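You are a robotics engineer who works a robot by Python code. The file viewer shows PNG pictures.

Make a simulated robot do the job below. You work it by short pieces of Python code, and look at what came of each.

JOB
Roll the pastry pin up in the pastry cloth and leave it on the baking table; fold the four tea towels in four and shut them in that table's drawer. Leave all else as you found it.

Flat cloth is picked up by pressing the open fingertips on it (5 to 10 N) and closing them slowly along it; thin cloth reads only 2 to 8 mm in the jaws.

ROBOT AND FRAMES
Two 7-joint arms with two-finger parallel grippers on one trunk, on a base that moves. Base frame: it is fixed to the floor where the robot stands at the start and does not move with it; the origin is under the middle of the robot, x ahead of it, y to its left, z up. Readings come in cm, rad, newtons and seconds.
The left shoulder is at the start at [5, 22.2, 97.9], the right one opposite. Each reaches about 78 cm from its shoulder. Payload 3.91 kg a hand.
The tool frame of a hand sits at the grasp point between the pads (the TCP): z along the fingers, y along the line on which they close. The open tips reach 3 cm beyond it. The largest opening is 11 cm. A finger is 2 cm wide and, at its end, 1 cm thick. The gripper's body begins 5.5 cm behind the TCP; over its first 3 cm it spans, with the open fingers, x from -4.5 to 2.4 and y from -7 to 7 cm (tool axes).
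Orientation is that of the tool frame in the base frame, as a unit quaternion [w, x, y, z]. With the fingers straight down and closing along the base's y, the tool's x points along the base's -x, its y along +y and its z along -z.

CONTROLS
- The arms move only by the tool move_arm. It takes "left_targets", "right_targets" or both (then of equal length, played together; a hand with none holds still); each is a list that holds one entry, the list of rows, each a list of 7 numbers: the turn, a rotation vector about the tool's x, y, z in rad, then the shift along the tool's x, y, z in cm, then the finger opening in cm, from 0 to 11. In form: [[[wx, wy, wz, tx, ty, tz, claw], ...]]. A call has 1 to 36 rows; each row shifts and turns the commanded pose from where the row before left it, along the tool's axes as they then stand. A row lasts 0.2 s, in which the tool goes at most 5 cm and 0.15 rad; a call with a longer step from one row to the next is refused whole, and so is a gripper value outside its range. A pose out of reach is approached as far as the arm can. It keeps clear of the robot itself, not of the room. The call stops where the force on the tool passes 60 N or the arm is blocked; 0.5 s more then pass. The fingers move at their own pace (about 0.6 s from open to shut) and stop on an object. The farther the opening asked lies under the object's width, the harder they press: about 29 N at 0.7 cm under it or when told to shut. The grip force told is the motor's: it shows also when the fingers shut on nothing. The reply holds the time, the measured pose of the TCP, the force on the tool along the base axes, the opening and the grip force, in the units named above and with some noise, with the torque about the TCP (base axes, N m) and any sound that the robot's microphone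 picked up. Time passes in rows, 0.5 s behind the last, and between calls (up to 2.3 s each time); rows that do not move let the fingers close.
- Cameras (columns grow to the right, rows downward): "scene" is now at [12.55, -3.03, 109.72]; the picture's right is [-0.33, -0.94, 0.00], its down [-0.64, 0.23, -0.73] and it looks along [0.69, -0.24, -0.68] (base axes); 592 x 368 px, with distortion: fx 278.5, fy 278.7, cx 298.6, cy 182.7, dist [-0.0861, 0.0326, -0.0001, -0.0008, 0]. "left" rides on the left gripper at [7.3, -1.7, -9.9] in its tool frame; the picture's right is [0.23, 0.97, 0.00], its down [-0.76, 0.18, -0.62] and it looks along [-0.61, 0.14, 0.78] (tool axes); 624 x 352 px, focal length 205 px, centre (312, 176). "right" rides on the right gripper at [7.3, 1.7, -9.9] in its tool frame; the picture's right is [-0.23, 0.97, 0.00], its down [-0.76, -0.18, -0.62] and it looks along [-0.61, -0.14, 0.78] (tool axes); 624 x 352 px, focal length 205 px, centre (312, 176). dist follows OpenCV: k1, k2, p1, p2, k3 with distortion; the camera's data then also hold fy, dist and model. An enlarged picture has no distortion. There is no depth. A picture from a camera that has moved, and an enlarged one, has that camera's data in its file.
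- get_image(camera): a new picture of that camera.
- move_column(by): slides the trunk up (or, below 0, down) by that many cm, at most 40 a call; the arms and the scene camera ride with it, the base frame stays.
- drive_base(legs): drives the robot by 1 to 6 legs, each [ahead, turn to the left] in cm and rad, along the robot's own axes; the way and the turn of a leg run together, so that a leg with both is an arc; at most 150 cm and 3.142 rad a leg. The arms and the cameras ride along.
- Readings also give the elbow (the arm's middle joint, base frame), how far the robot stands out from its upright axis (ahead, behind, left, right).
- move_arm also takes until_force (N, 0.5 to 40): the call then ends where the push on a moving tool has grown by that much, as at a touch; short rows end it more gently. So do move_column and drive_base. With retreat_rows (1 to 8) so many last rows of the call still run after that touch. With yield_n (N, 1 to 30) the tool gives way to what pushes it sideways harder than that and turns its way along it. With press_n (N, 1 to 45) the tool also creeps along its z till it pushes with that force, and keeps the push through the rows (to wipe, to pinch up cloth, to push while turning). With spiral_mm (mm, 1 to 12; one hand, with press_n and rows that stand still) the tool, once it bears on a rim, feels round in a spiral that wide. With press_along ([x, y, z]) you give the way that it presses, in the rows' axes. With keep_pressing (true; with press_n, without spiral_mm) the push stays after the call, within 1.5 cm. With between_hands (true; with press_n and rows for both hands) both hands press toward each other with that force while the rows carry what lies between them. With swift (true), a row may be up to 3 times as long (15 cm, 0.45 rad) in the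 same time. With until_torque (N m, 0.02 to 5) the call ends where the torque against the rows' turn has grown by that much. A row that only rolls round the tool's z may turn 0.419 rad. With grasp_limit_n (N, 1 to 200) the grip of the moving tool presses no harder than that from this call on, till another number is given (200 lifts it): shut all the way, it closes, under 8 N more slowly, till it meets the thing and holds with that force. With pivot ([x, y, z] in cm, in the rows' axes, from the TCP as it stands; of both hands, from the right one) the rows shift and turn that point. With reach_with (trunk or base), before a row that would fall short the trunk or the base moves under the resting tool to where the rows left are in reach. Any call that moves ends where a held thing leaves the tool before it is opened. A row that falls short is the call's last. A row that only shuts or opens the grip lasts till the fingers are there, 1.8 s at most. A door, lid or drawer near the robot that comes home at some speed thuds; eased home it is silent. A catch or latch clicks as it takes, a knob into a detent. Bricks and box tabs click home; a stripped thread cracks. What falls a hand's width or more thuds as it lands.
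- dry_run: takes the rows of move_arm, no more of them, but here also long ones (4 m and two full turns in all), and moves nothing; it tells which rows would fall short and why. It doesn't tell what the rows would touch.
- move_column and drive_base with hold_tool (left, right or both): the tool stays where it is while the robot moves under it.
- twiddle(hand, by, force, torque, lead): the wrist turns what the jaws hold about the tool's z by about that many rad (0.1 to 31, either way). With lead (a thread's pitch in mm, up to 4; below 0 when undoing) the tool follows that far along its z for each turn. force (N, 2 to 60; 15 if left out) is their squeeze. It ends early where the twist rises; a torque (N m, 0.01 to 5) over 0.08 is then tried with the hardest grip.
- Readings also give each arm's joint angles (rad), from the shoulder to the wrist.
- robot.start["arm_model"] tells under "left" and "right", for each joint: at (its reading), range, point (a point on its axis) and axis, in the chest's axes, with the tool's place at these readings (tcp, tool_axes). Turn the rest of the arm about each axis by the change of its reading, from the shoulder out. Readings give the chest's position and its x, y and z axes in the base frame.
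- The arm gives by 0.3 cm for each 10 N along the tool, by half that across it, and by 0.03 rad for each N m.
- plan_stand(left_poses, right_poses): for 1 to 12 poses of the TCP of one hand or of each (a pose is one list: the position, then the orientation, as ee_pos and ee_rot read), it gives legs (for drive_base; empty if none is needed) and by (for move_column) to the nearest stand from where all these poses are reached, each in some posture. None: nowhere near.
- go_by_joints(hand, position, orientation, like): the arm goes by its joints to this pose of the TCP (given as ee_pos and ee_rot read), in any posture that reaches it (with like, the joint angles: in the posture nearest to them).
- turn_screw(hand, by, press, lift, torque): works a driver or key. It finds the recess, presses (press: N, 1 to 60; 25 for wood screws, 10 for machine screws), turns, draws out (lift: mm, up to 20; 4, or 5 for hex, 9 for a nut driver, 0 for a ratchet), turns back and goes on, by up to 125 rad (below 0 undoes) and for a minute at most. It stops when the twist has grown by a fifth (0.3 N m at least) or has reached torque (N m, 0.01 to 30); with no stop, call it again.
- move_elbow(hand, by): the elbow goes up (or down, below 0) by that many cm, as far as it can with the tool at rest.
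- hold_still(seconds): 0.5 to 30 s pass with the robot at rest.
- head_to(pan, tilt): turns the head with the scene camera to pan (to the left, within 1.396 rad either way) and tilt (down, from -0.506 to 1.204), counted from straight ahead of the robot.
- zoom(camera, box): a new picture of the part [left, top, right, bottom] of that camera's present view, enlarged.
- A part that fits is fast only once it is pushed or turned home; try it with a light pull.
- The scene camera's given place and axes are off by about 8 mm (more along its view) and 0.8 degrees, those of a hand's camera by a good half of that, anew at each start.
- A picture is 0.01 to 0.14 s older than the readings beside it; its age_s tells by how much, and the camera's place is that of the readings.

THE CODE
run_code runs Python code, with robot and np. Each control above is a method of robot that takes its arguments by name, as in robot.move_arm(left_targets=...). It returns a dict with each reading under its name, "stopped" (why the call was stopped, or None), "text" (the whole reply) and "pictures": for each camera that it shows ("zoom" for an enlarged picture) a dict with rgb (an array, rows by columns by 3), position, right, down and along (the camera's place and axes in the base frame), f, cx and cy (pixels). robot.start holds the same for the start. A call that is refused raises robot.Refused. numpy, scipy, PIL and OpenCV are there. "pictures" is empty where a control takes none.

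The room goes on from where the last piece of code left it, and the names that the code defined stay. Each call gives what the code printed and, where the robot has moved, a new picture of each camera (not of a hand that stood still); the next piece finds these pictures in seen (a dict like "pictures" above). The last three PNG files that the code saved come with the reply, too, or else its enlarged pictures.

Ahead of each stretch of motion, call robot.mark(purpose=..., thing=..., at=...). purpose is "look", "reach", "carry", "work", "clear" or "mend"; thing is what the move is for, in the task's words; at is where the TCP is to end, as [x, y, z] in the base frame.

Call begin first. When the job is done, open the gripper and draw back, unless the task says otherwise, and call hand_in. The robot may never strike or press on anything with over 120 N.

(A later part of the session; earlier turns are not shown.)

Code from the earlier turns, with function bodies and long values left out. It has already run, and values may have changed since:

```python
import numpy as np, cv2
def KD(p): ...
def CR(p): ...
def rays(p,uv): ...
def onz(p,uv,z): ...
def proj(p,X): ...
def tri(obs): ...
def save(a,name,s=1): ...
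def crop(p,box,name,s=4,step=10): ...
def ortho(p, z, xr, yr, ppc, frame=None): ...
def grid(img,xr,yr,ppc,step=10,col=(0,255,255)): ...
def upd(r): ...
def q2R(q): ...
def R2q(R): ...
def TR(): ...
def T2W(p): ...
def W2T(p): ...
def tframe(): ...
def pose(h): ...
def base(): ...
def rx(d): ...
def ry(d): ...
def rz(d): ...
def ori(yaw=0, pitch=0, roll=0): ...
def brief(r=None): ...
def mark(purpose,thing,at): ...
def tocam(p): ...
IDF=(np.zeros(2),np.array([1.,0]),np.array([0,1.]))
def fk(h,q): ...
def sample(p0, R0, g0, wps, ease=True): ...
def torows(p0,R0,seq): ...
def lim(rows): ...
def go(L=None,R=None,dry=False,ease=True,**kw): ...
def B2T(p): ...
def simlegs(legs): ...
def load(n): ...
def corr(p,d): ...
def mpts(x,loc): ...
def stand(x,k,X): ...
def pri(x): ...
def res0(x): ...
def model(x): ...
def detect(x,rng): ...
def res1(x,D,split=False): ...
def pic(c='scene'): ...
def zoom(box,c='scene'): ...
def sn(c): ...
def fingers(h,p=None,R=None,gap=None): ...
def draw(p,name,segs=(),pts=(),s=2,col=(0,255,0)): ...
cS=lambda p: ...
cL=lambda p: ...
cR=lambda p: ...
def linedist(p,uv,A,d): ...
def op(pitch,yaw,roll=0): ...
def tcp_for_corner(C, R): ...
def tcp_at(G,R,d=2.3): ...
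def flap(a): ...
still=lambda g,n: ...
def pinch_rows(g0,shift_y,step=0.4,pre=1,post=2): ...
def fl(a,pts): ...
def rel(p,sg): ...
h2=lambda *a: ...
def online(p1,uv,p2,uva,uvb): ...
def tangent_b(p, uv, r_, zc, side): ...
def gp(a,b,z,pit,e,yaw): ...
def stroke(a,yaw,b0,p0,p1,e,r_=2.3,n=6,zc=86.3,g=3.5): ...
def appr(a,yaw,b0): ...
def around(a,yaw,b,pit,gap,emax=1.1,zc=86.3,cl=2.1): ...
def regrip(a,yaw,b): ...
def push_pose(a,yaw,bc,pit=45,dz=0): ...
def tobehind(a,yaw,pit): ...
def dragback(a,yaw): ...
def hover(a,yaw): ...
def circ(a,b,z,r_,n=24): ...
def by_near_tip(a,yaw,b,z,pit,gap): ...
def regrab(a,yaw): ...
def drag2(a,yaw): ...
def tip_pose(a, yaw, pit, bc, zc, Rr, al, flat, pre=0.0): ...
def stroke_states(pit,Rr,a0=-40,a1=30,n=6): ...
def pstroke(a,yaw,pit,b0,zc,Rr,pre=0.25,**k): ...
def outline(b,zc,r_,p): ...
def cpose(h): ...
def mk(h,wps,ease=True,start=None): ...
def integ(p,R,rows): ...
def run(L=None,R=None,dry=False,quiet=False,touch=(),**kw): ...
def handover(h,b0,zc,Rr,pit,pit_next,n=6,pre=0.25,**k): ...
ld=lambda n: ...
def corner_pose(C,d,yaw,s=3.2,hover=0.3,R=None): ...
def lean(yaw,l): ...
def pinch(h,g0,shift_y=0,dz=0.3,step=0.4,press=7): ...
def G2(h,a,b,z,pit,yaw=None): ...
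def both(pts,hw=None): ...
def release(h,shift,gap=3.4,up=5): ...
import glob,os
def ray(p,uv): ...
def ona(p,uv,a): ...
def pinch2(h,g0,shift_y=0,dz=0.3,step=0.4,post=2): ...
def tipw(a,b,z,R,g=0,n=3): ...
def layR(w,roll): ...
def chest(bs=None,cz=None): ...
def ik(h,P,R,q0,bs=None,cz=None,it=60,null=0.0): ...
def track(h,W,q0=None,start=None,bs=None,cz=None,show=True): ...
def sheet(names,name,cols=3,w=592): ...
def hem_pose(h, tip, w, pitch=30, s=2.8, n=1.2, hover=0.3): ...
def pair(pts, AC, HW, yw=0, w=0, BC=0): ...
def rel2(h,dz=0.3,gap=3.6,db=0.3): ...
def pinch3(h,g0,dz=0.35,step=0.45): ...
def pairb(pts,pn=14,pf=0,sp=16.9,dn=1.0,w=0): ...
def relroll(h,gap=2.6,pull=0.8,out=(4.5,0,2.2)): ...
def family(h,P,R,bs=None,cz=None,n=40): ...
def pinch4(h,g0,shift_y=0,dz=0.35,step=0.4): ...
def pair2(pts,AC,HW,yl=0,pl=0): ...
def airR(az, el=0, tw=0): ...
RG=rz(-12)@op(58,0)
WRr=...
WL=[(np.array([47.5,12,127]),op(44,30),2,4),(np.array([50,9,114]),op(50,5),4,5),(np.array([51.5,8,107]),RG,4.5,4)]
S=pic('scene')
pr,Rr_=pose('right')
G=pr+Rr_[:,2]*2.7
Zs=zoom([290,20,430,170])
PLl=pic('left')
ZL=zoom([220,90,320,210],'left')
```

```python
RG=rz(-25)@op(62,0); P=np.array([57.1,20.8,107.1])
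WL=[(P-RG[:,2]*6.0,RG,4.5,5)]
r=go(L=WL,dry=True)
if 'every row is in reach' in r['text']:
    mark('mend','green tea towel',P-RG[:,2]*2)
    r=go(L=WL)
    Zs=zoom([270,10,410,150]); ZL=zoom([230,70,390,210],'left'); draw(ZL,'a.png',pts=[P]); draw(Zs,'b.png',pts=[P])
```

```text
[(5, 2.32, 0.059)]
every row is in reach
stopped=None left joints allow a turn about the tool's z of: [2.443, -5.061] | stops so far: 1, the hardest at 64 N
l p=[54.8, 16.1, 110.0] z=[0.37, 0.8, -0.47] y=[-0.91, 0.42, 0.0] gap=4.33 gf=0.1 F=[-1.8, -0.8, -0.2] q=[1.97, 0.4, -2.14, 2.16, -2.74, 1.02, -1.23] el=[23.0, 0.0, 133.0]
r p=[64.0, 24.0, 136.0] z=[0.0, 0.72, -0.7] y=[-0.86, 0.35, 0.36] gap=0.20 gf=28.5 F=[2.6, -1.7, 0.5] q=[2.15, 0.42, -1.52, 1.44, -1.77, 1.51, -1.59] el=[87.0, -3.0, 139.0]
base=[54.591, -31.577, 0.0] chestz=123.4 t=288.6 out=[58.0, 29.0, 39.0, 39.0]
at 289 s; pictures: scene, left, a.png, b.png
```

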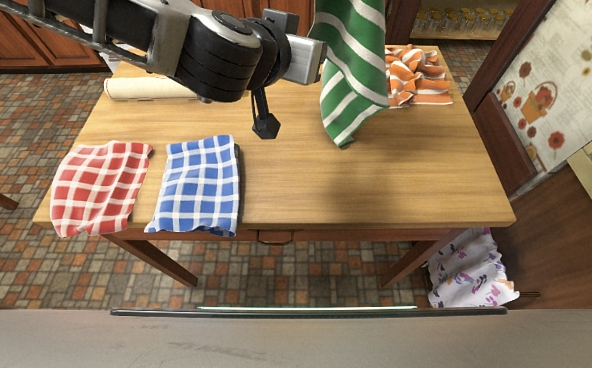

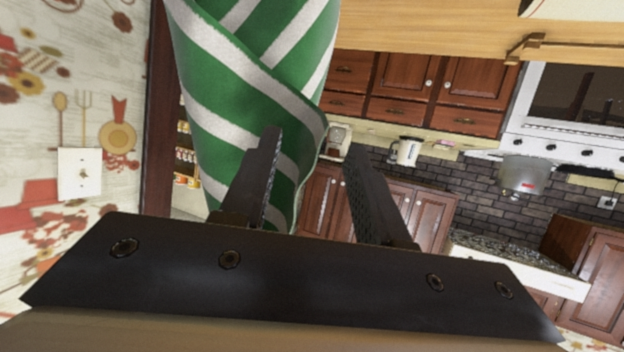

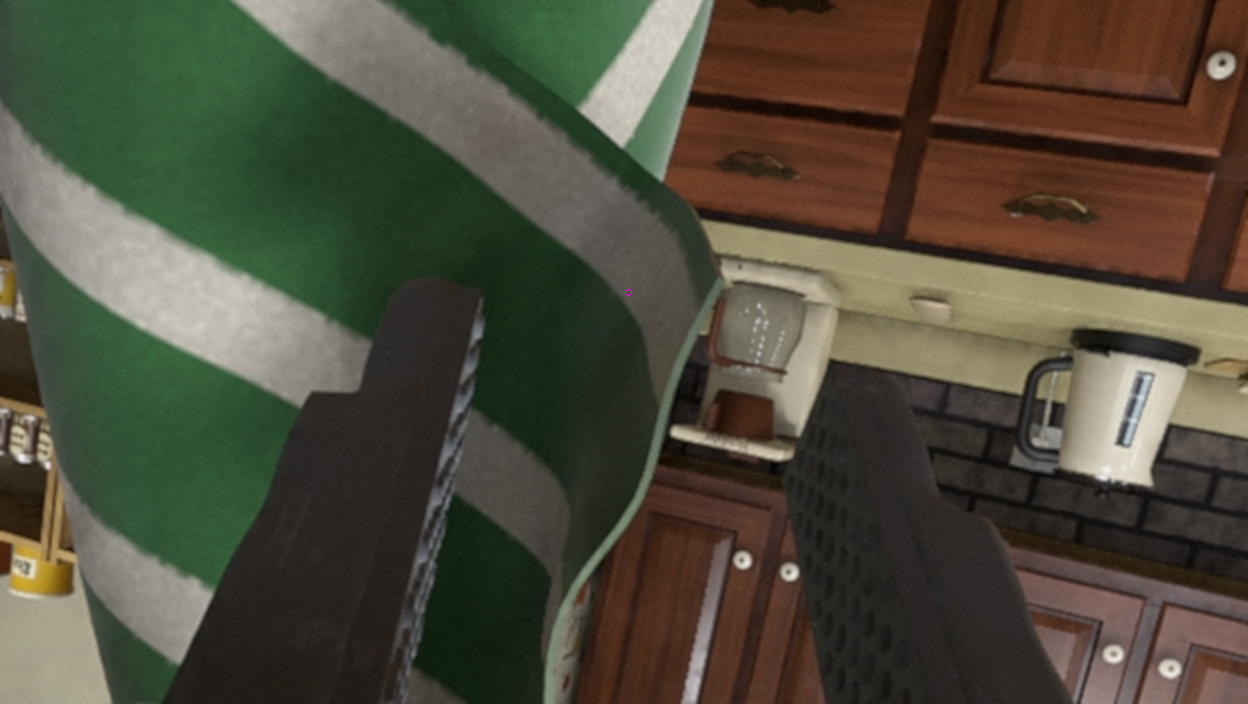

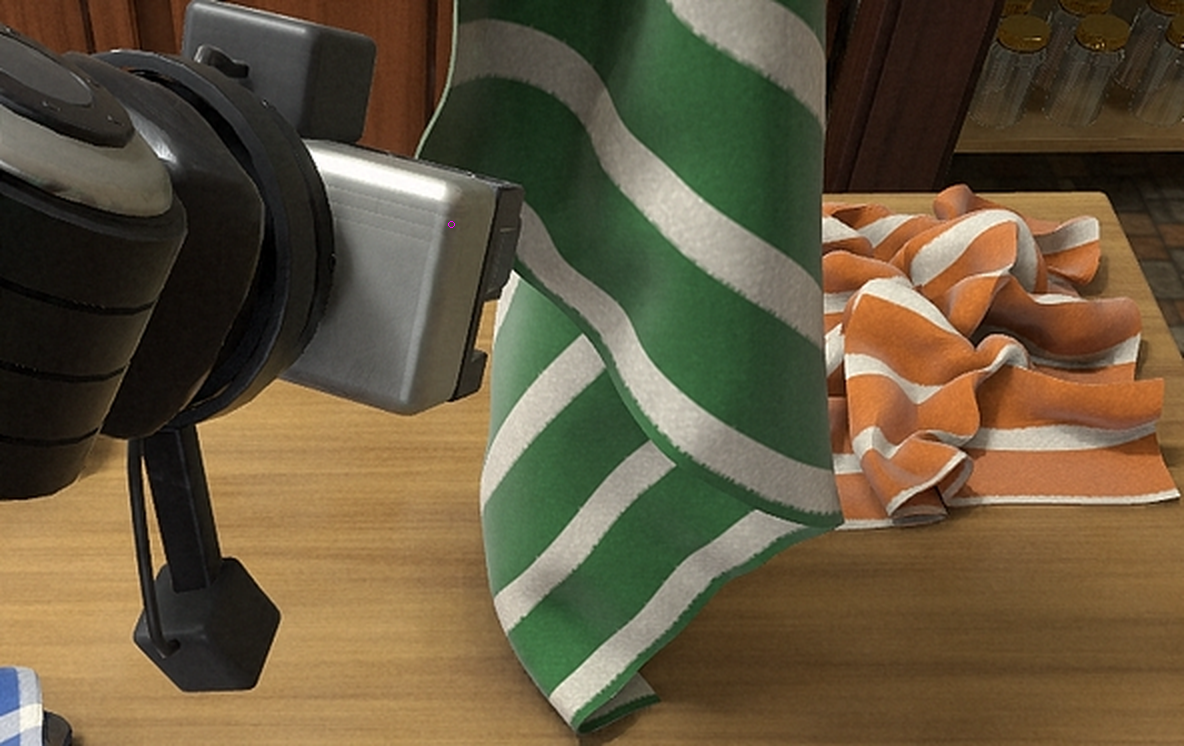

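```python
fs=sorted(f[:-5] for f in os.listdir('pics') if f.endswith('zoom.json'))
Zold=[ld(f) for f in fs[-4:]]
for z_ in Zold: print(np.round(z_['position'],1),round(z_['f']))
Zprev=Zold[0]
T_,e=tri([(Zprev,h2(324,210)),(ZL,h2(722,281))]); print(T_,e)
print(tri([(Zs,h2(452,82)),(ZL,h2(555,640))]))
print(RG.T@(T_-pose('left')[0]))
```

```text
[ 54.8 -20.9 133.5] 663
[ 50.6  -5.3 106.7] 601
[ 54.8 -20.9 133.5] 707
[ 51.    3.3 108.9] 515
[ 55.55263219  19.13597807 106.71134568] [0.31, 0.31]
(array([ 56.7736263 ,  19.37194725, 112.25813572]), [0.09, 0.09])
[1.42521374 0.63422861 4.26067399]
at 289 s; pictures: none, as the robot has not moved
```

```python
pl,Rl=pose('left'); pg=pl+Rl@np.array([0,0.3,2.9])
mark('mend','green tea towel',pg)
r=go(L=[(pg,Rl,3.6,3),(pg,Rl,0,2),(pg,Rl,0,2)])
draw(zoom([230,70,390,210],'left'),'a.png')
```

```text
stopped=None left joints allow a turn about the tool's z of: [2.269, -5.061] | stops so far: 1, the hardest at 64 N
l p=[55.6, 18.5, 108.6] z=[0.37, 0.8, -0.47] y=[-0.91, 0.42, 0.0] gap=0.20 gf=28.7 F=[-2.4, -1.8, 1.7] q=[1.92, 0.37, -2.14, 2.05, -2.77, 0.97, -1.24] el=[24.0, 1.0, 132.0]
r p=[64.0, 24.0, 136.0] z=[0.0, 0.72, -0.7] y=[-0.86, 0.35, 0.36] gap=0.20 gf=29.0 F=[2.6, -1.7, 0.8] q=[2.15, 0.42, -1.52, 1.44, -1.77, 1.51, -1.59] el=[87.0, -3.0, 139.0]
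base=[54.591, -31.577, 0.0] chestz=123.4 t=290.5 out=[58.0, 29.0, 38.0, 39.0]
at 291 s; pictures: scene, left, a.png
```

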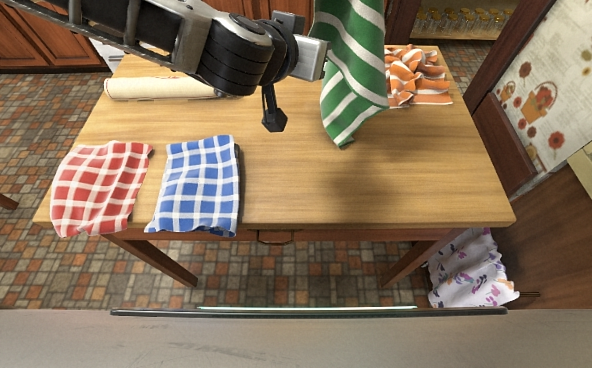

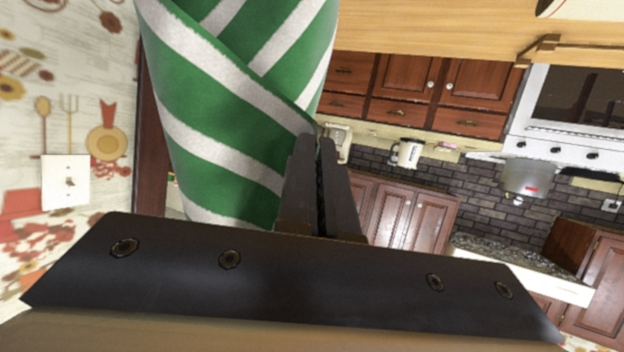

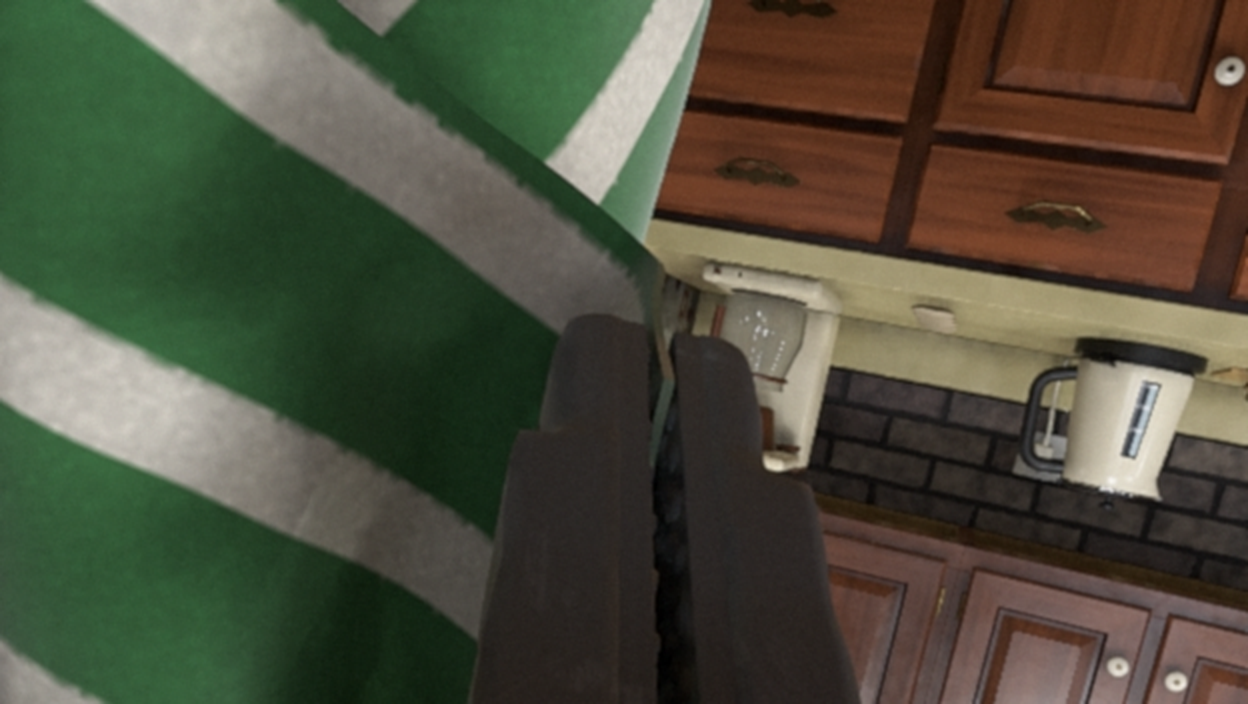

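```python
def gp(G,R,n,d=2.5): return (np.array(G,float)-R[:,2]*d,R,0,n)
WL=[gp((52,17.5,115),rz(-12)@op(56,-10),4),gp((48.5,14.5,125),op(50,-25),4),gp((47.7,12.5,132.5),op(46,-35),4)]
WRr=[gp((67,22,133.5),op(46,-20),4,2.7),gp((72,16,133),op(46,-8),4,2.7),gp((74,12.5,132.5),op(46,0),4,2.7)]
pl,Rl=pose('left'); pr,Rr_=pose('right')
print([round(np.linalg.norm(a[0]+a[1][:,2]*2.3-b[0]-b[1][:,2]*2.7),1) for a,b in zip(sample(pl,Rl,0,WL),sample(pr,Rr_,0,WRr))])
r=go(L=WL,R=WRr,dry=True)
if 'every row is in reach' in r['text']:
    mark('work','green tea towel',WL[-1][0])
    r=go(L=WL,R=WRr)
    draw(pic('left'),'a.png'); draw(pic('right'),'b.png'); draw(pic('scene'),'s.png')
```

```text
[np.float64(27.3), np.float64(26.1), np.float64(25.0), np.float64(24.2), np.float64(23.8), np.float64(23.8), np.float64(24.3), np.float64(24.8), np.float64(25.1), np.float64(25.5), np.float64(25.9), np.float64(26.3)]
[(12, 2.94, 0.064), (12, 2.19, 0.056)]
every row is in reach
stopped=None left joints allow a turn about the tool's z of: [0.524, -5.411] | right joints allow a turn about the tool's z of: [4.887, -0.873] | stops so far: 1, the hardest at 64 N
l p=[47.7, 10.7, 134.3] z=[-0.0, 0.72, -0.69] y=[-0.82, 0.39, 0.41] gap=0.20 gf=29.2 F=[0.5, -1.1, 0.6] q=[2.64, 0.49, -1.87, 1.94, -1.41, 1.34, -2.35] el=[20.0, -12.0, 147.0]
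r p=[74.0, 10.6, 134.4] z=[-0.01, 0.72, -0.69] y=[-1.0, -0.01, 0.0] gap=0.20 gf=29.0 F=[-3.3, -1.3, 0.8] q=[2.27, 0.91, -1.44, 2.07, -1.6, 1.64, -2.0] el=[100.0, -11.0, 136.0]
base=[54.591, -31.577, 0.0] chestz=123.5 t=293.8 out=[45.0, 29.0, 41.0, 51.0]
at 295 s; pictures: scene, right, left, a.png, b.png, s.png
```

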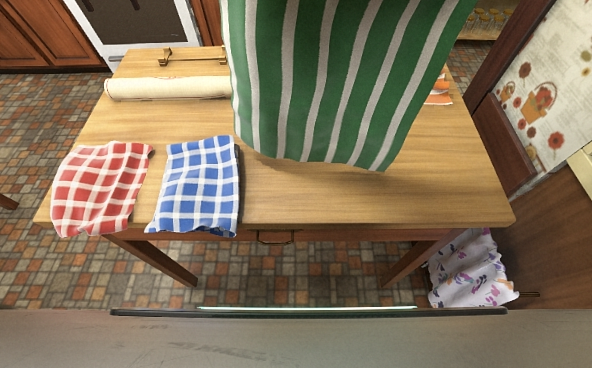

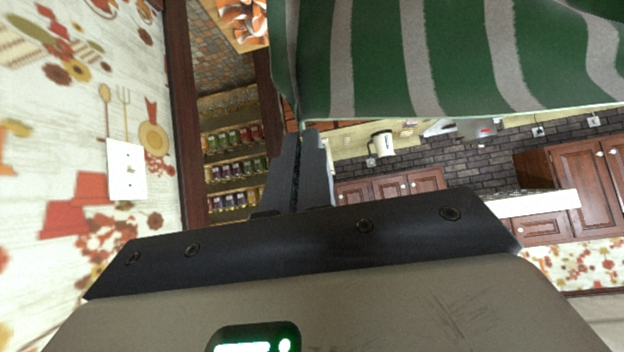

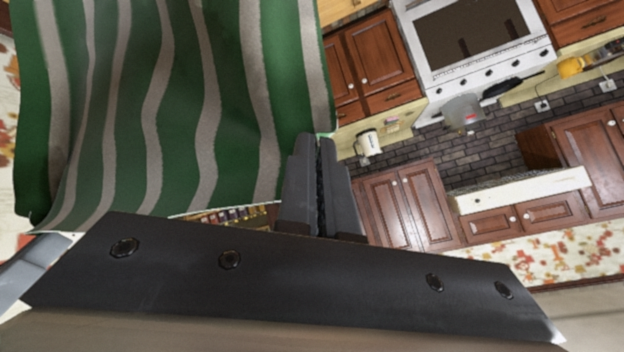

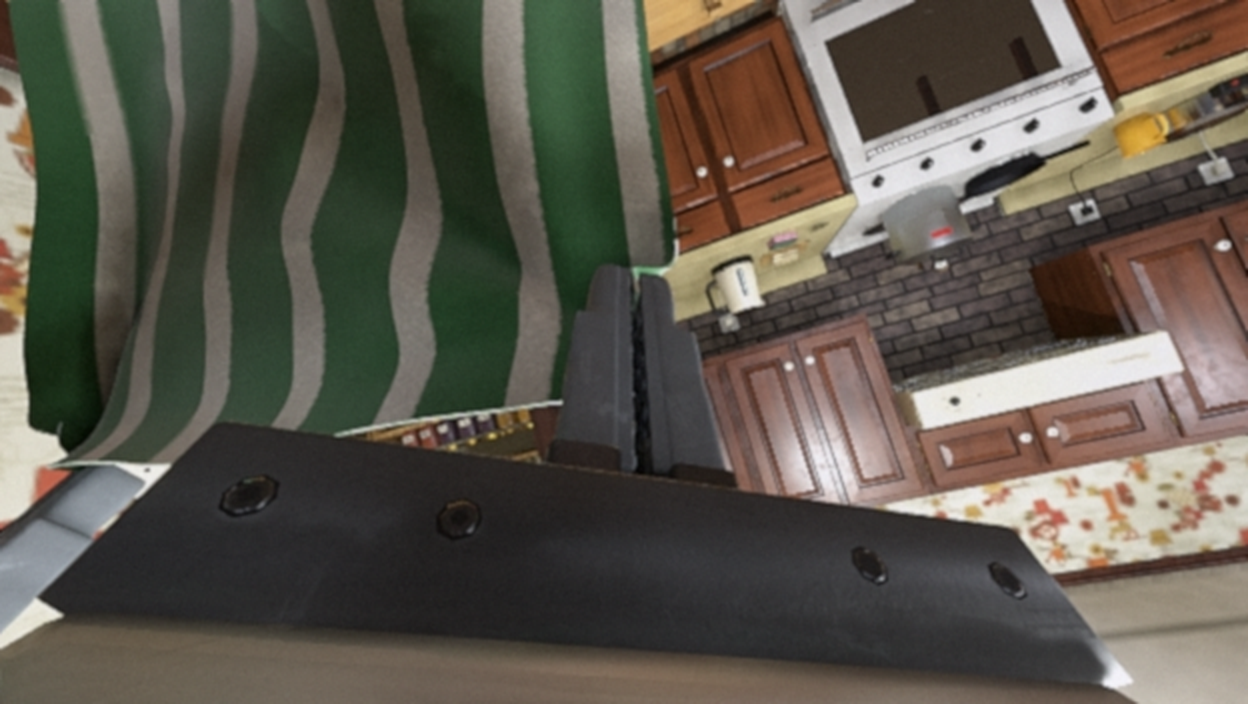

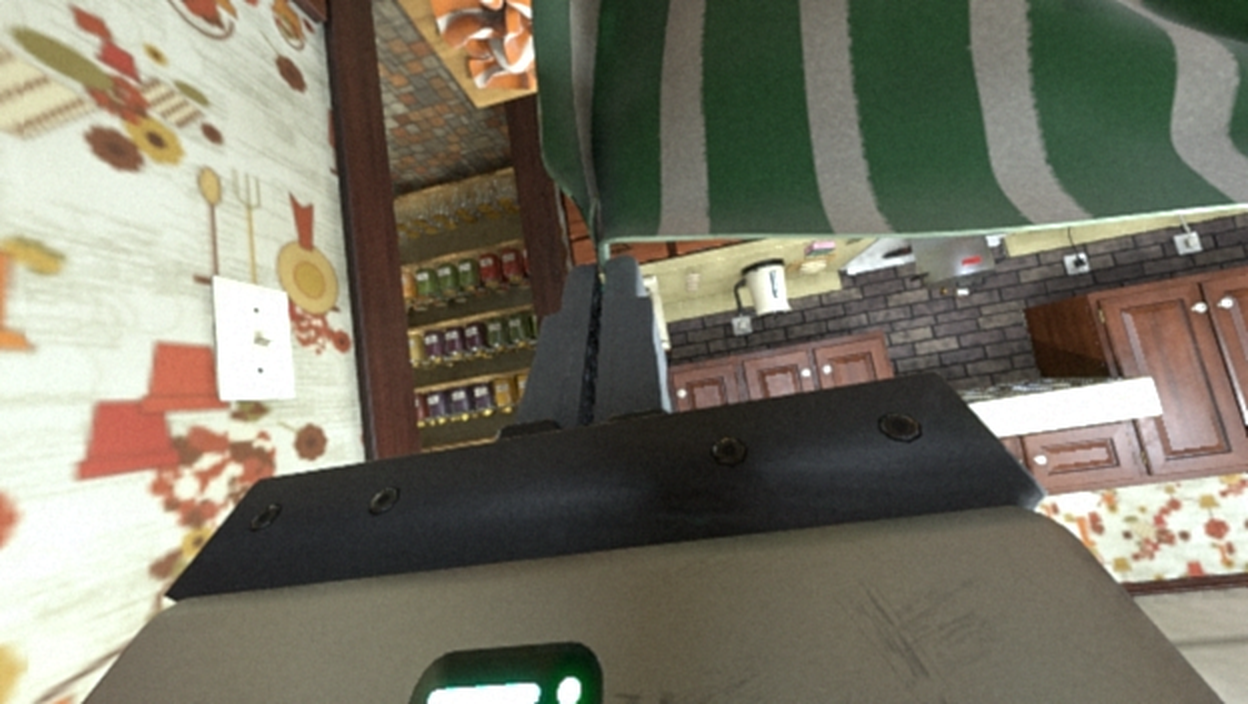

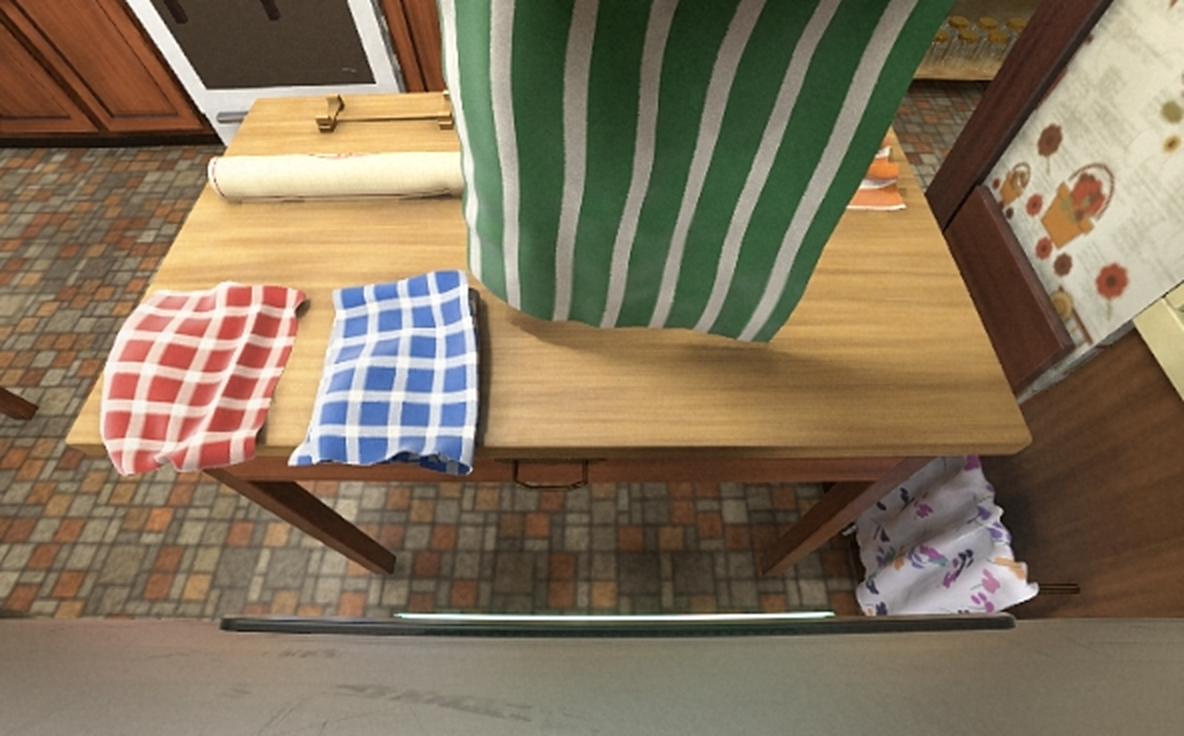

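```python
S=pic('scene'); print([np.round(onz(S,h2(*u),z),1) for u,z in(((468,274),87),((520,313),86.7),((610,327),86.5),((770,342),86))])
def pairg(pts,HW=12.85,yl=-35):
    L=[];Rr=[]
    for b,z,p,n,ac,w in pts:
        for s,W,y,d in((-1,L,yl,2.5),(1,Rr,0,2.7)):
            R=rz(w)@op(p,y); W.append(gp(np.array([ac,b,z])+rz(w)@np.array([s*HW,0,0]),R,n,d))
    return L,Rr
DN=[(7,132.3,46,3,61.5,10),(7.5,130,45,2,62,10),(12,126,42,3,62,7),(20,118,37,4,62,3),(28,111.5,32,3,62,0),(33,107.8,30,3,62,0)]
WL,WRr=pairg(DN)
print(track('left',WL)[1],track('right',WRr)[1])
r=go(L=WL,R=WRr,dry=True)
```

```text
[array([40.1, 19.9, 87. ]), array([46.2, 14.7, 86.7]), array([55.7, 12.9, 86.5]), array([72.3, 11.3, 86. ])]
3 [ 2.77  0.38 -1.79  2.03 -1.25  1.48 -2.06] 0.0 0.0 [ 23. -16. 150.]
5 [ 2.74  0.35 -1.82  2.06 -1.28  1.44 -2.01] 0.0 0.0 [ 24. -15. 150.]
8 [ 2.6   0.36 -1.92  2.02 -1.41  1.32 -2.08] 0.0 0.0 [ 24. -11. 148.]
12 [ 2.34  0.33 -2.06  1.83 -1.57  1.14 -2.24] 0.0 0.0 [ 24.  -5. 143.]
15 [ 2.08  0.24 -2.11  1.45 -1.55  1.02 -2.54] 0.0 0.0 [ 27.  -0. 137.]
18 [ 1.92  0.15 -2.1   1.14 -1.5   0.99 -2.74] 0.0 0.0 [ 30.   2. 133.]
3 [ 2.27  1.04 -1.38  2.16 -1.49  1.58 -2.15] 0.0 0.0 [102. -14. 135.]
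5 [ 2.23  1.08 -1.4   2.2  -1.53  1.54 -2.15] 0.0 0.0 [102. -14. 133.]
8 [ 2.13  1.03 -1.49  2.14 -1.64  1.49 -2.13] 0.0 0.0 [101. -12. 133.]
12 [ 1.95  0.92 -1.63  1.96 -1.81  1.36 -2.12] 0.0 0.0 [ 99.  -8. 131.]
15 [ 1.81  0.74 -1.69  1.61 -1.84  1.25 -2.21] 0.0 0.0 [ 95.  -4. 129.]
18 [ 1.72  0.61 -1.71  1.32 -1.81  1.16 -2.35] 0.0 0.0 [ 92.  -1. 127.]
6.823012222319301e-07 2.6856962628255536e-07
[(18, 3.93, 0.072), (18, 3.53, 0.071)]
left hand would fall short: row 1, 2, 3, 4, 5, 16, 17, 18 (row 1: the arm would meet the robot's body; short by 2.3 cm and 0.052 rad; another posture of the arm reaches the last pose; with reach_with the robot looks for a place from which the rows are in reach)
at 298 s; pictures: scene
```

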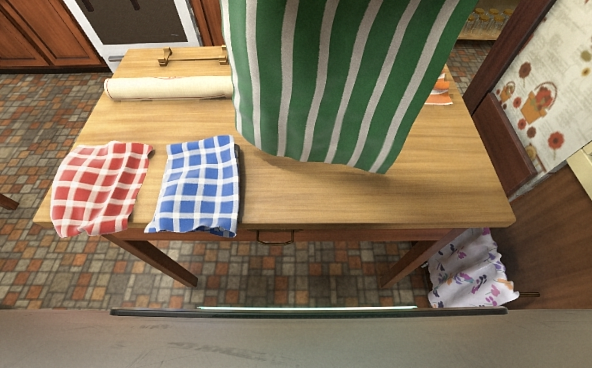

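```python
def pairg(pts,HW=12.85):
    L=[];Rr=[]
    for b,z,p,n,ac,w,pl_,yl,dzl in pts:
        R=rz(w)@op(pl_,yl); L.append(gp(np.array([ac,b,z+dzl])+rz(w)@np.array([-HW,0,0]),R,n,2.5))
        R=rz(w)@op(p,0); Rr.append(gp(np.array([ac,b,z])+rz(w)@np.array([HW,0,0]),R,n,2.7))
    return L,Rr
DN=[(7.5,133,44,4,60.8,9,24,-35,-1.7),(7.5,130.8,43,2,60.8,9,23,-35,-1.7),(12,126.8,41,3,60.8,6,26,-33,-1.7),(20,118.8,37,4,60.8,3,30,-28,-1.7),(28,112.3,32,3,60.8,0,32,-22,-1.7),(33,108.6,30,3,60.8,0,32,-18,-1.7)]
WL,WRr=pairg(DN)
r=go(L=WL,R=WRr,dry=True)
if 'every row is in reach' in r['text']:
    mark('work','green tea towel',WL[-1][0])
    r=go(L=WL,R=WRr)
    S=pic('scene'); draw(S,'s.png')
    save(grid(ortho(S,84.1,(30,90),(-2,40),18,IDF),(30,90),(-2,40),18,5),'o.png')
```

```text
[(19, 3.9, 0.135), (19, 3.52, 0.048)]
every row is in reach
stopped=None left joints allow a turn about the tool's z of: [0.524, -5.411] | right joints allow a turn about the tool's z of: [5.411, -0.698] | stops so far: 1, the hardest at 64 N
l p=[48.1, 31.7, 109.2] z=[0.0, 0.53, -0.85] y=[-0.95, 0.27, 0.16] gap=0.20 gf=29.1 F=[-0.9, -1.6, 2.0] q=[1.94, 0.21, -2.14, 1.23, -1.56, 0.93, -2.38] el=[28.0, 2.0, 133.0]
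r p=[73.8, 31.7, 110.9] z=[0.0, 0.5, -0.86] y=[-1.0, -0.0, -0.0] gap=0.20 gf=29.3 F=[-0.2, -0.9, -0.2] q=[1.73, 0.58, -1.7, 1.33, -1.81, 1.18, -2.32] el=[92.0, -0.0, 127.0]
base=[54.591, -31.577, 0.0] chestz=123.5 t=301.9 out=[65.0, 29.0, 34.0, 43.0]
at 302 s; pictures: scene, right, left, s.png, o.png
```

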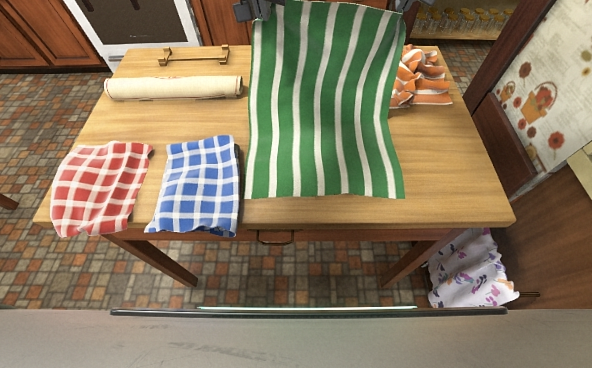

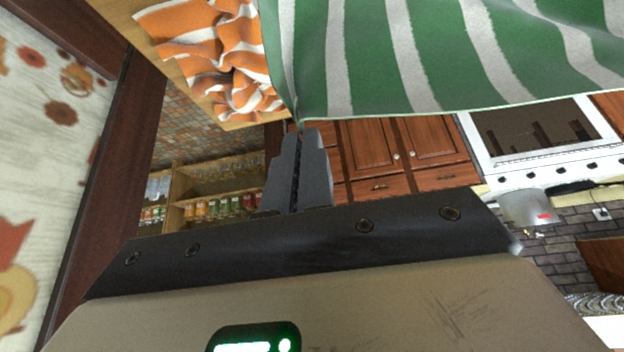

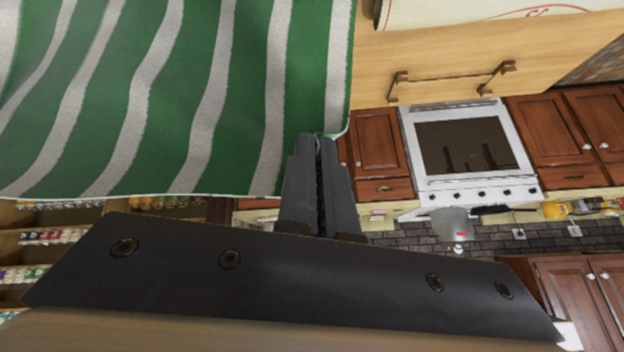

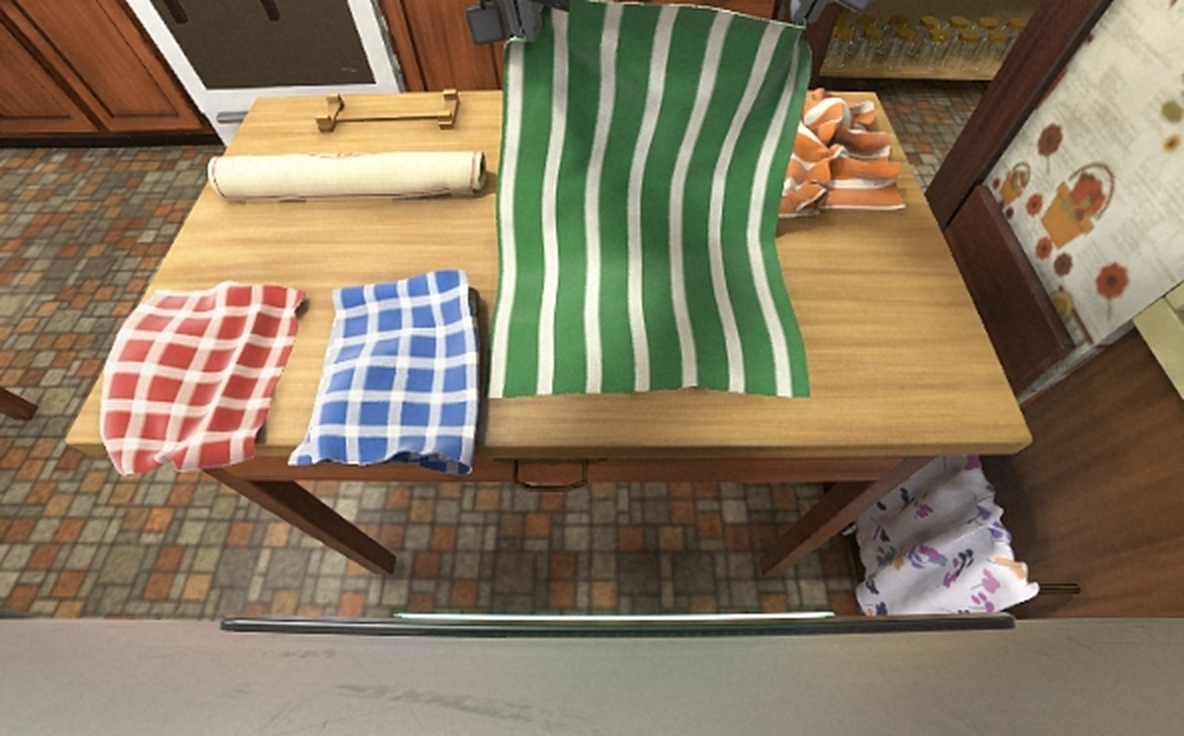

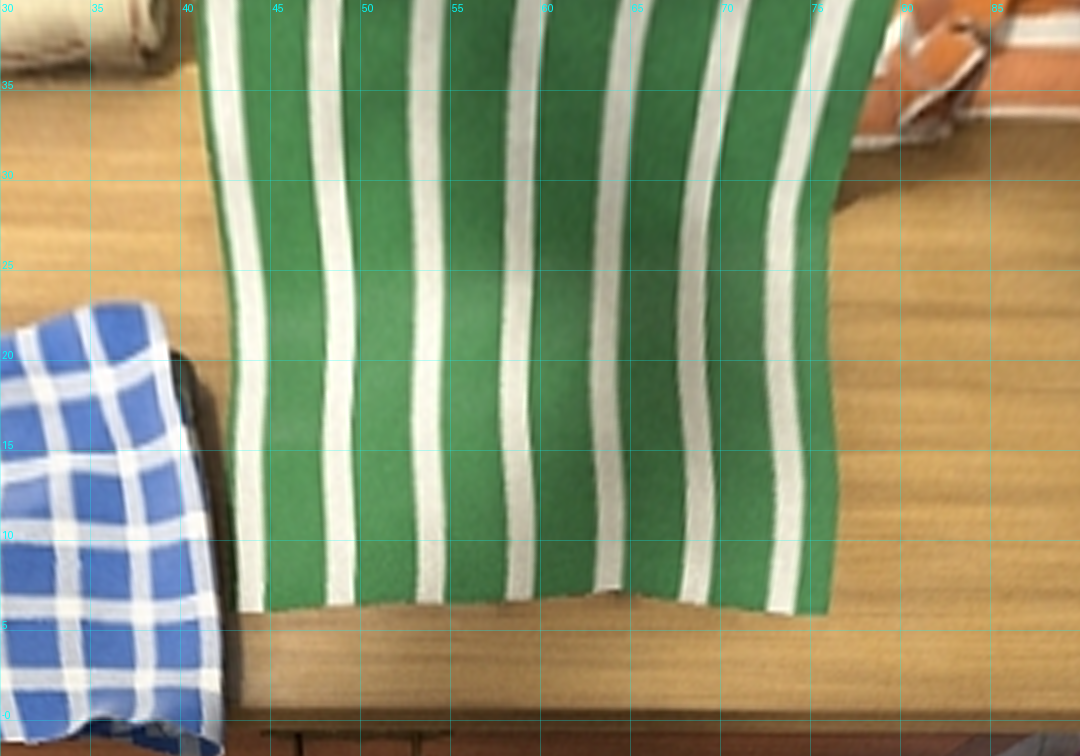

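```python
E=5.9
WL=[gp((47.3,E+20.5,103.3),op(34,-32),3),gp((46.4,E+12.8,96),op(38,-50),3),gp((45.8,E+5.8,89.6),op(42,-68),3),gp((45.6,E+2.8,86.8),op(46,-78),2),gp((45.6,E+2.2,85.8),op(48,-80),2)]
WRr=[gp((73.0,E+20,104.3),op(30,0),3,2.7),gp((72.4,E+12,96.5),op(28,0),3,2.7),gp((72.1,E+5,89.5),op(26,0),3,2.7),gp((72.1,E+2,86.2),op(28,0),2,2.7),gp((72.1,E+1.4,85.15),op(28,0),2,2.7)]
print(track('left',WL)[1])
r=go(L=WL,R=WRr,dry=True)
```

```text
3 [ 2.01  0.27 -2.26  1.61 -1.8   0.86 -2.22] 0.0 0.0 [ 26.   0. 135.]
6 [ 1.97  0.24 -2.41  1.94 -2.28  0.91 -1.94] 0.0 0.0 [ 26.   1. 133.]
9 [ 1.8   0.14 -2.54  2.1  -2.63  1.14 -1.84] 0.0 0.0 [ 29.   3. 129.]
11 [ 1.62  0.14 -2.54  2.12 -2.79  1.36 -1.97] 0.0 0.0 [ 29.   3. 123.]
13 [ 1.56  0.13 -2.54  2.1  -2.83  1.43 -1.99] 0.2 0.01 [ 30.   3. 121.]
0.4128816116387756
[(13, 3.81, 0.111), (13, 3.89, 0.021)]
every row is in reach
at 302 s; pictures: scene
```

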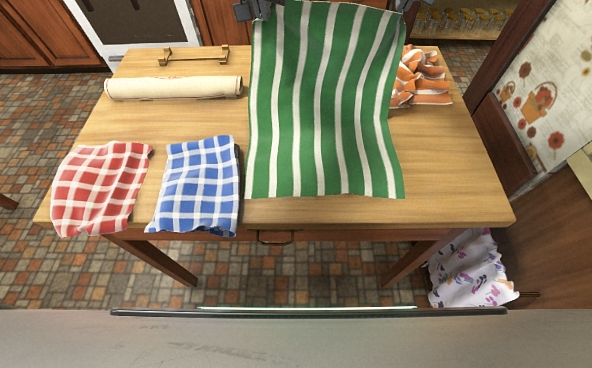

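```python
mark('work','green tea towel',WL[-1][0])
r=go(L=WL,R=WRr)
S=pic('scene'); draw(S,'s.png'); draw(pic('left'),'a.png'); draw(pic('right'),'b.png')
```

```text
stopped=None left joints allow a turn about the tool's z of: [1.047, -4.887] | right joints allow a turn about the tool's z of: [5.061, -1.92] | stops so far: 1, the hardest at 64 N
l p=[45.6, 6.3, 87.5] z=[-0.01, 0.74, -0.67] y=[-0.17, 0.66, 0.73] gap=0.20 gf=29.0 F=[-2.0, 0.8, 2.3] q=[1.56, 0.15, -2.55, 2.12, -2.85, 1.44, -1.98] el=[30.0, 4.0, 121.0]
r p=[72.2, 6.0, 87.7] z=[0.0, 0.47, -0.88] y=[-1.0, 0.0, -0.0] gap=0.20 gf=28.9 F=[-0.1, -1.0, 3.6] q=[1.3, 0.83, -2.04, 2.19, -2.68, 1.2, -1.41] el=[98.0, -6.0, 117.0]
base=[54.591, -31.577, 0.0] chestz=123.5 t=305.5 out=[41.0, 29.0, 32.0, 50.0]
at 305 s; pictures: scene, right, left, s.png, a.png, b.png
```

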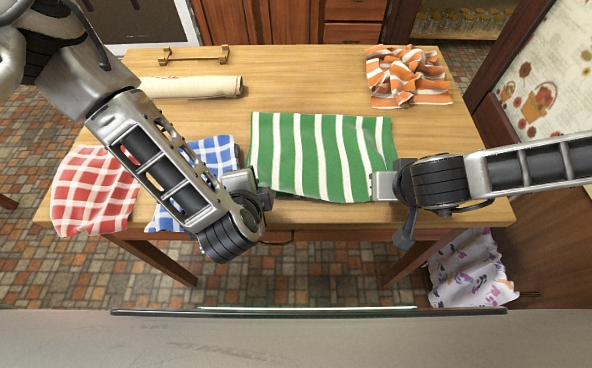

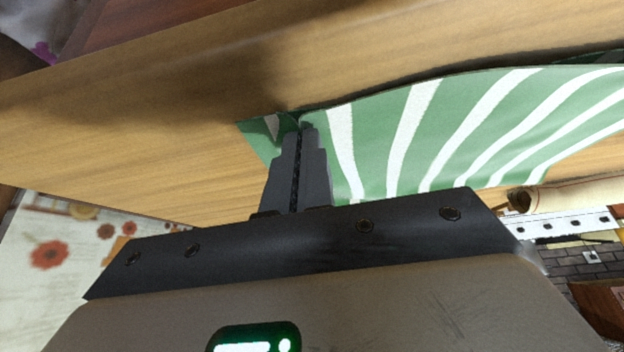

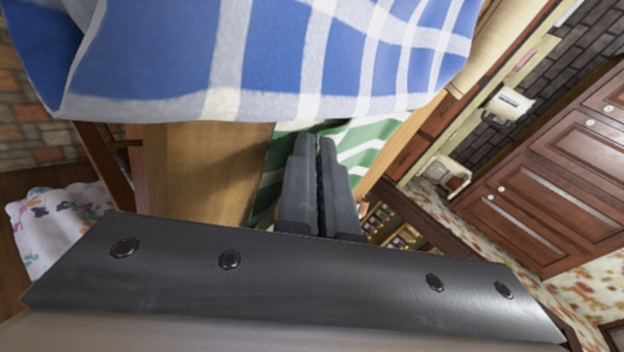

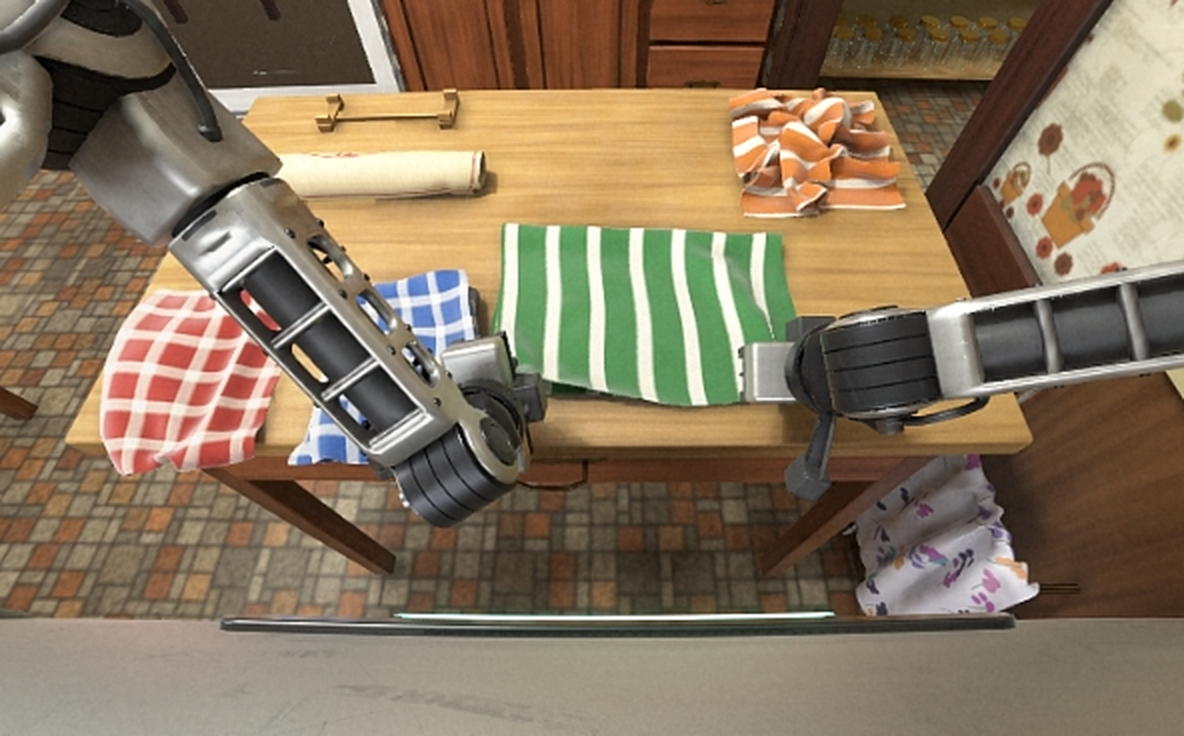

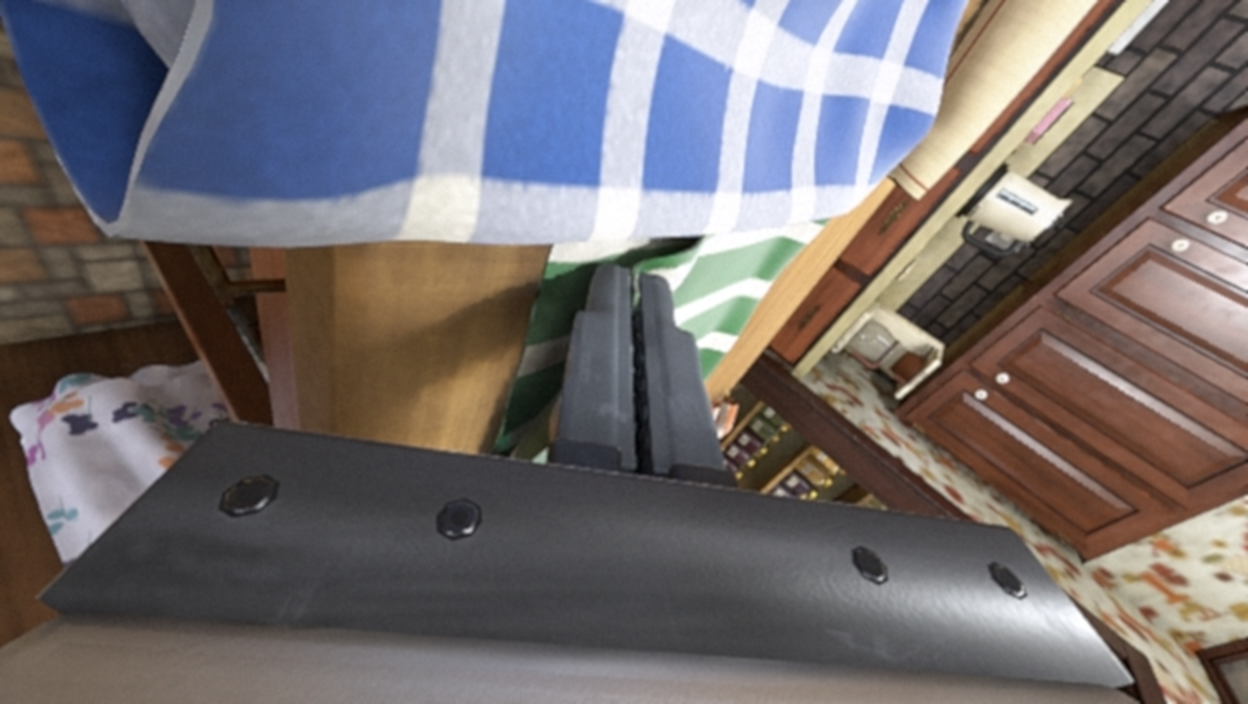

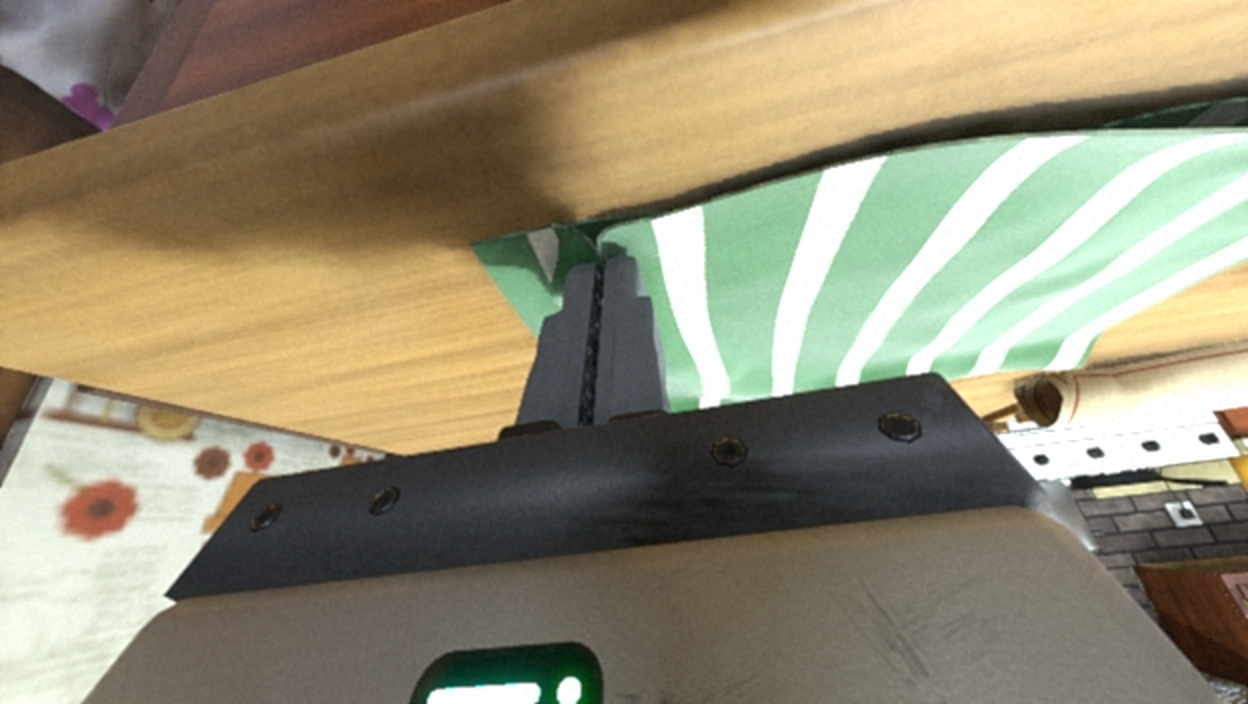

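```python
pl,Rl=pose('left'); y=Rl[:,1]*np.sign(Rl[2,1]); p1=pl+[-0.8,-1.3,0]
WL=[(p1,Rl,0,2),(p1+y*1.0,Rl,2.4,2),(p1+y*1.0+[0,-3.2,2.2],Rl,2.4,3),(np.array([49,8,97]),op(25,-42),3.2,6),(np.array([59.3,19,93]),op(0,0),3.2,7)]
WRr=rel2('right',gap=3.0,db=0)+[(np.array([69,2.5,94]),op(22,0),5,6),(np.array([59.4,1.5,94]),op(18,0),7,7)]
r=go(L=WL,R=WRr,dry=True)
if 'every row is in reach' in r['text']:
    mark('reach','green tea towel',(59.3,25.5,93))
    r=go(L=WL,R=WRr,quiet=True)
    r=upd(robot.drive_base(legs=[[6.5,0]])); brief(r)
    S=pic('scene'); draw(S,'s.png'); PLl,PRr=pic('left'),pic('right'); draw(PLl,'a.png'); draw(PRr,'b.png')
```

```text
[(20, 2.74, 0.168), (20, 1.74, 0.024)]
left hand would fall short: row 2 (row 2: joint 3, 5 at its end (1 is at the shoulder); short by 0.7 cm and 0.0 rad; another posture of the arm reaches the last pose; with reach_with the robot looks for a place from which the rows are in reach)
at 305 s; pictures: scene
```

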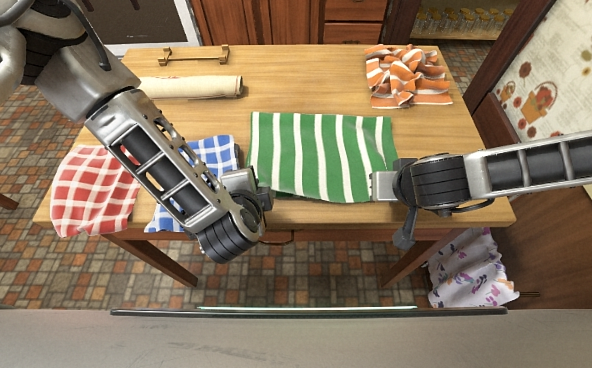

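```python
R1=op(43,-78); G1=pl+Rl[:,2]*3+[-0.8,-1.3,0]; p1=G1-R1[:,2]*3; y=R1[:,1]*np.sign(R1[2,1])
WL=[(p1,R1,0,2),(p1+y*1.0,R1,2.4,2),(p1+y*1.0+[0,-3.2,2.4],op(40,-76),2.4,3),(np.array([49,8,97]),op(22,-42),3.2,6),(np.array([59.3,19,93]),op(0,0),3.2,8)]
WRr=rel2('right',gap=3.0,db=0)+[(np.array([69,2.5,94]),op(22,0),5,6),(np.array([59.4,1.5,94]),op(18,0),7,8)]
r=go(L=WL,R=WRr,dry=True)
if 'every row is in reach' in r['text'] and lim(mk('left',WL))[2]<=0.15:
    mark('reach','green tea towel',(59.3,25.5,93))
    r=go(L=WL,R=WRr,quiet=True)
    r=upd(robot.drive_base(legs=[[6.5,0]])); brief(r)
    S=pic('scene'); draw(S,'s.png'); PLl,PRr=pic('left'),pic('right'); draw(PLl,'a.png'); draw(PRr,'b.png')
```

```text
[(21, 2.4, 0.136), (21, 1.74, 0.024)]
every row is in reach
stopped=None stops so far: 1, the hardest at 64 N
l p=[59.3, 25.5, 93.0] z=[0.0, 0.0, -1.0] y=[-1.0, 0.01, 0.0] gap=3.04 gf=0.0 F=[-1.5, -0.6, 1.1] q=[1.46, -0.05, -1.83, 0.98, -1.52, 1.3, -2.1] el=[36.0, 10.0, 120.0]
r p=[59.4, 8.0, 93.9] z=[0.0, 0.3, -0.95] y=[-1.0, 0.0, -0.0] gap=7.06 gf=0.0 F=[0.6, -1.2, 0.9] q=[1.37, 0.4, -1.84, 2.18, -2.22, 1.49, -1.26] el=[87.0, 8.0, 118.0]
base=[55.287, -25.133, -0.001] chestz=123.6 t=311.6 out=[55.0, 29.0, 29.0, 38.0]
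at 312 s; pictures: scene, right, left, s.png, a.png, b.png
```

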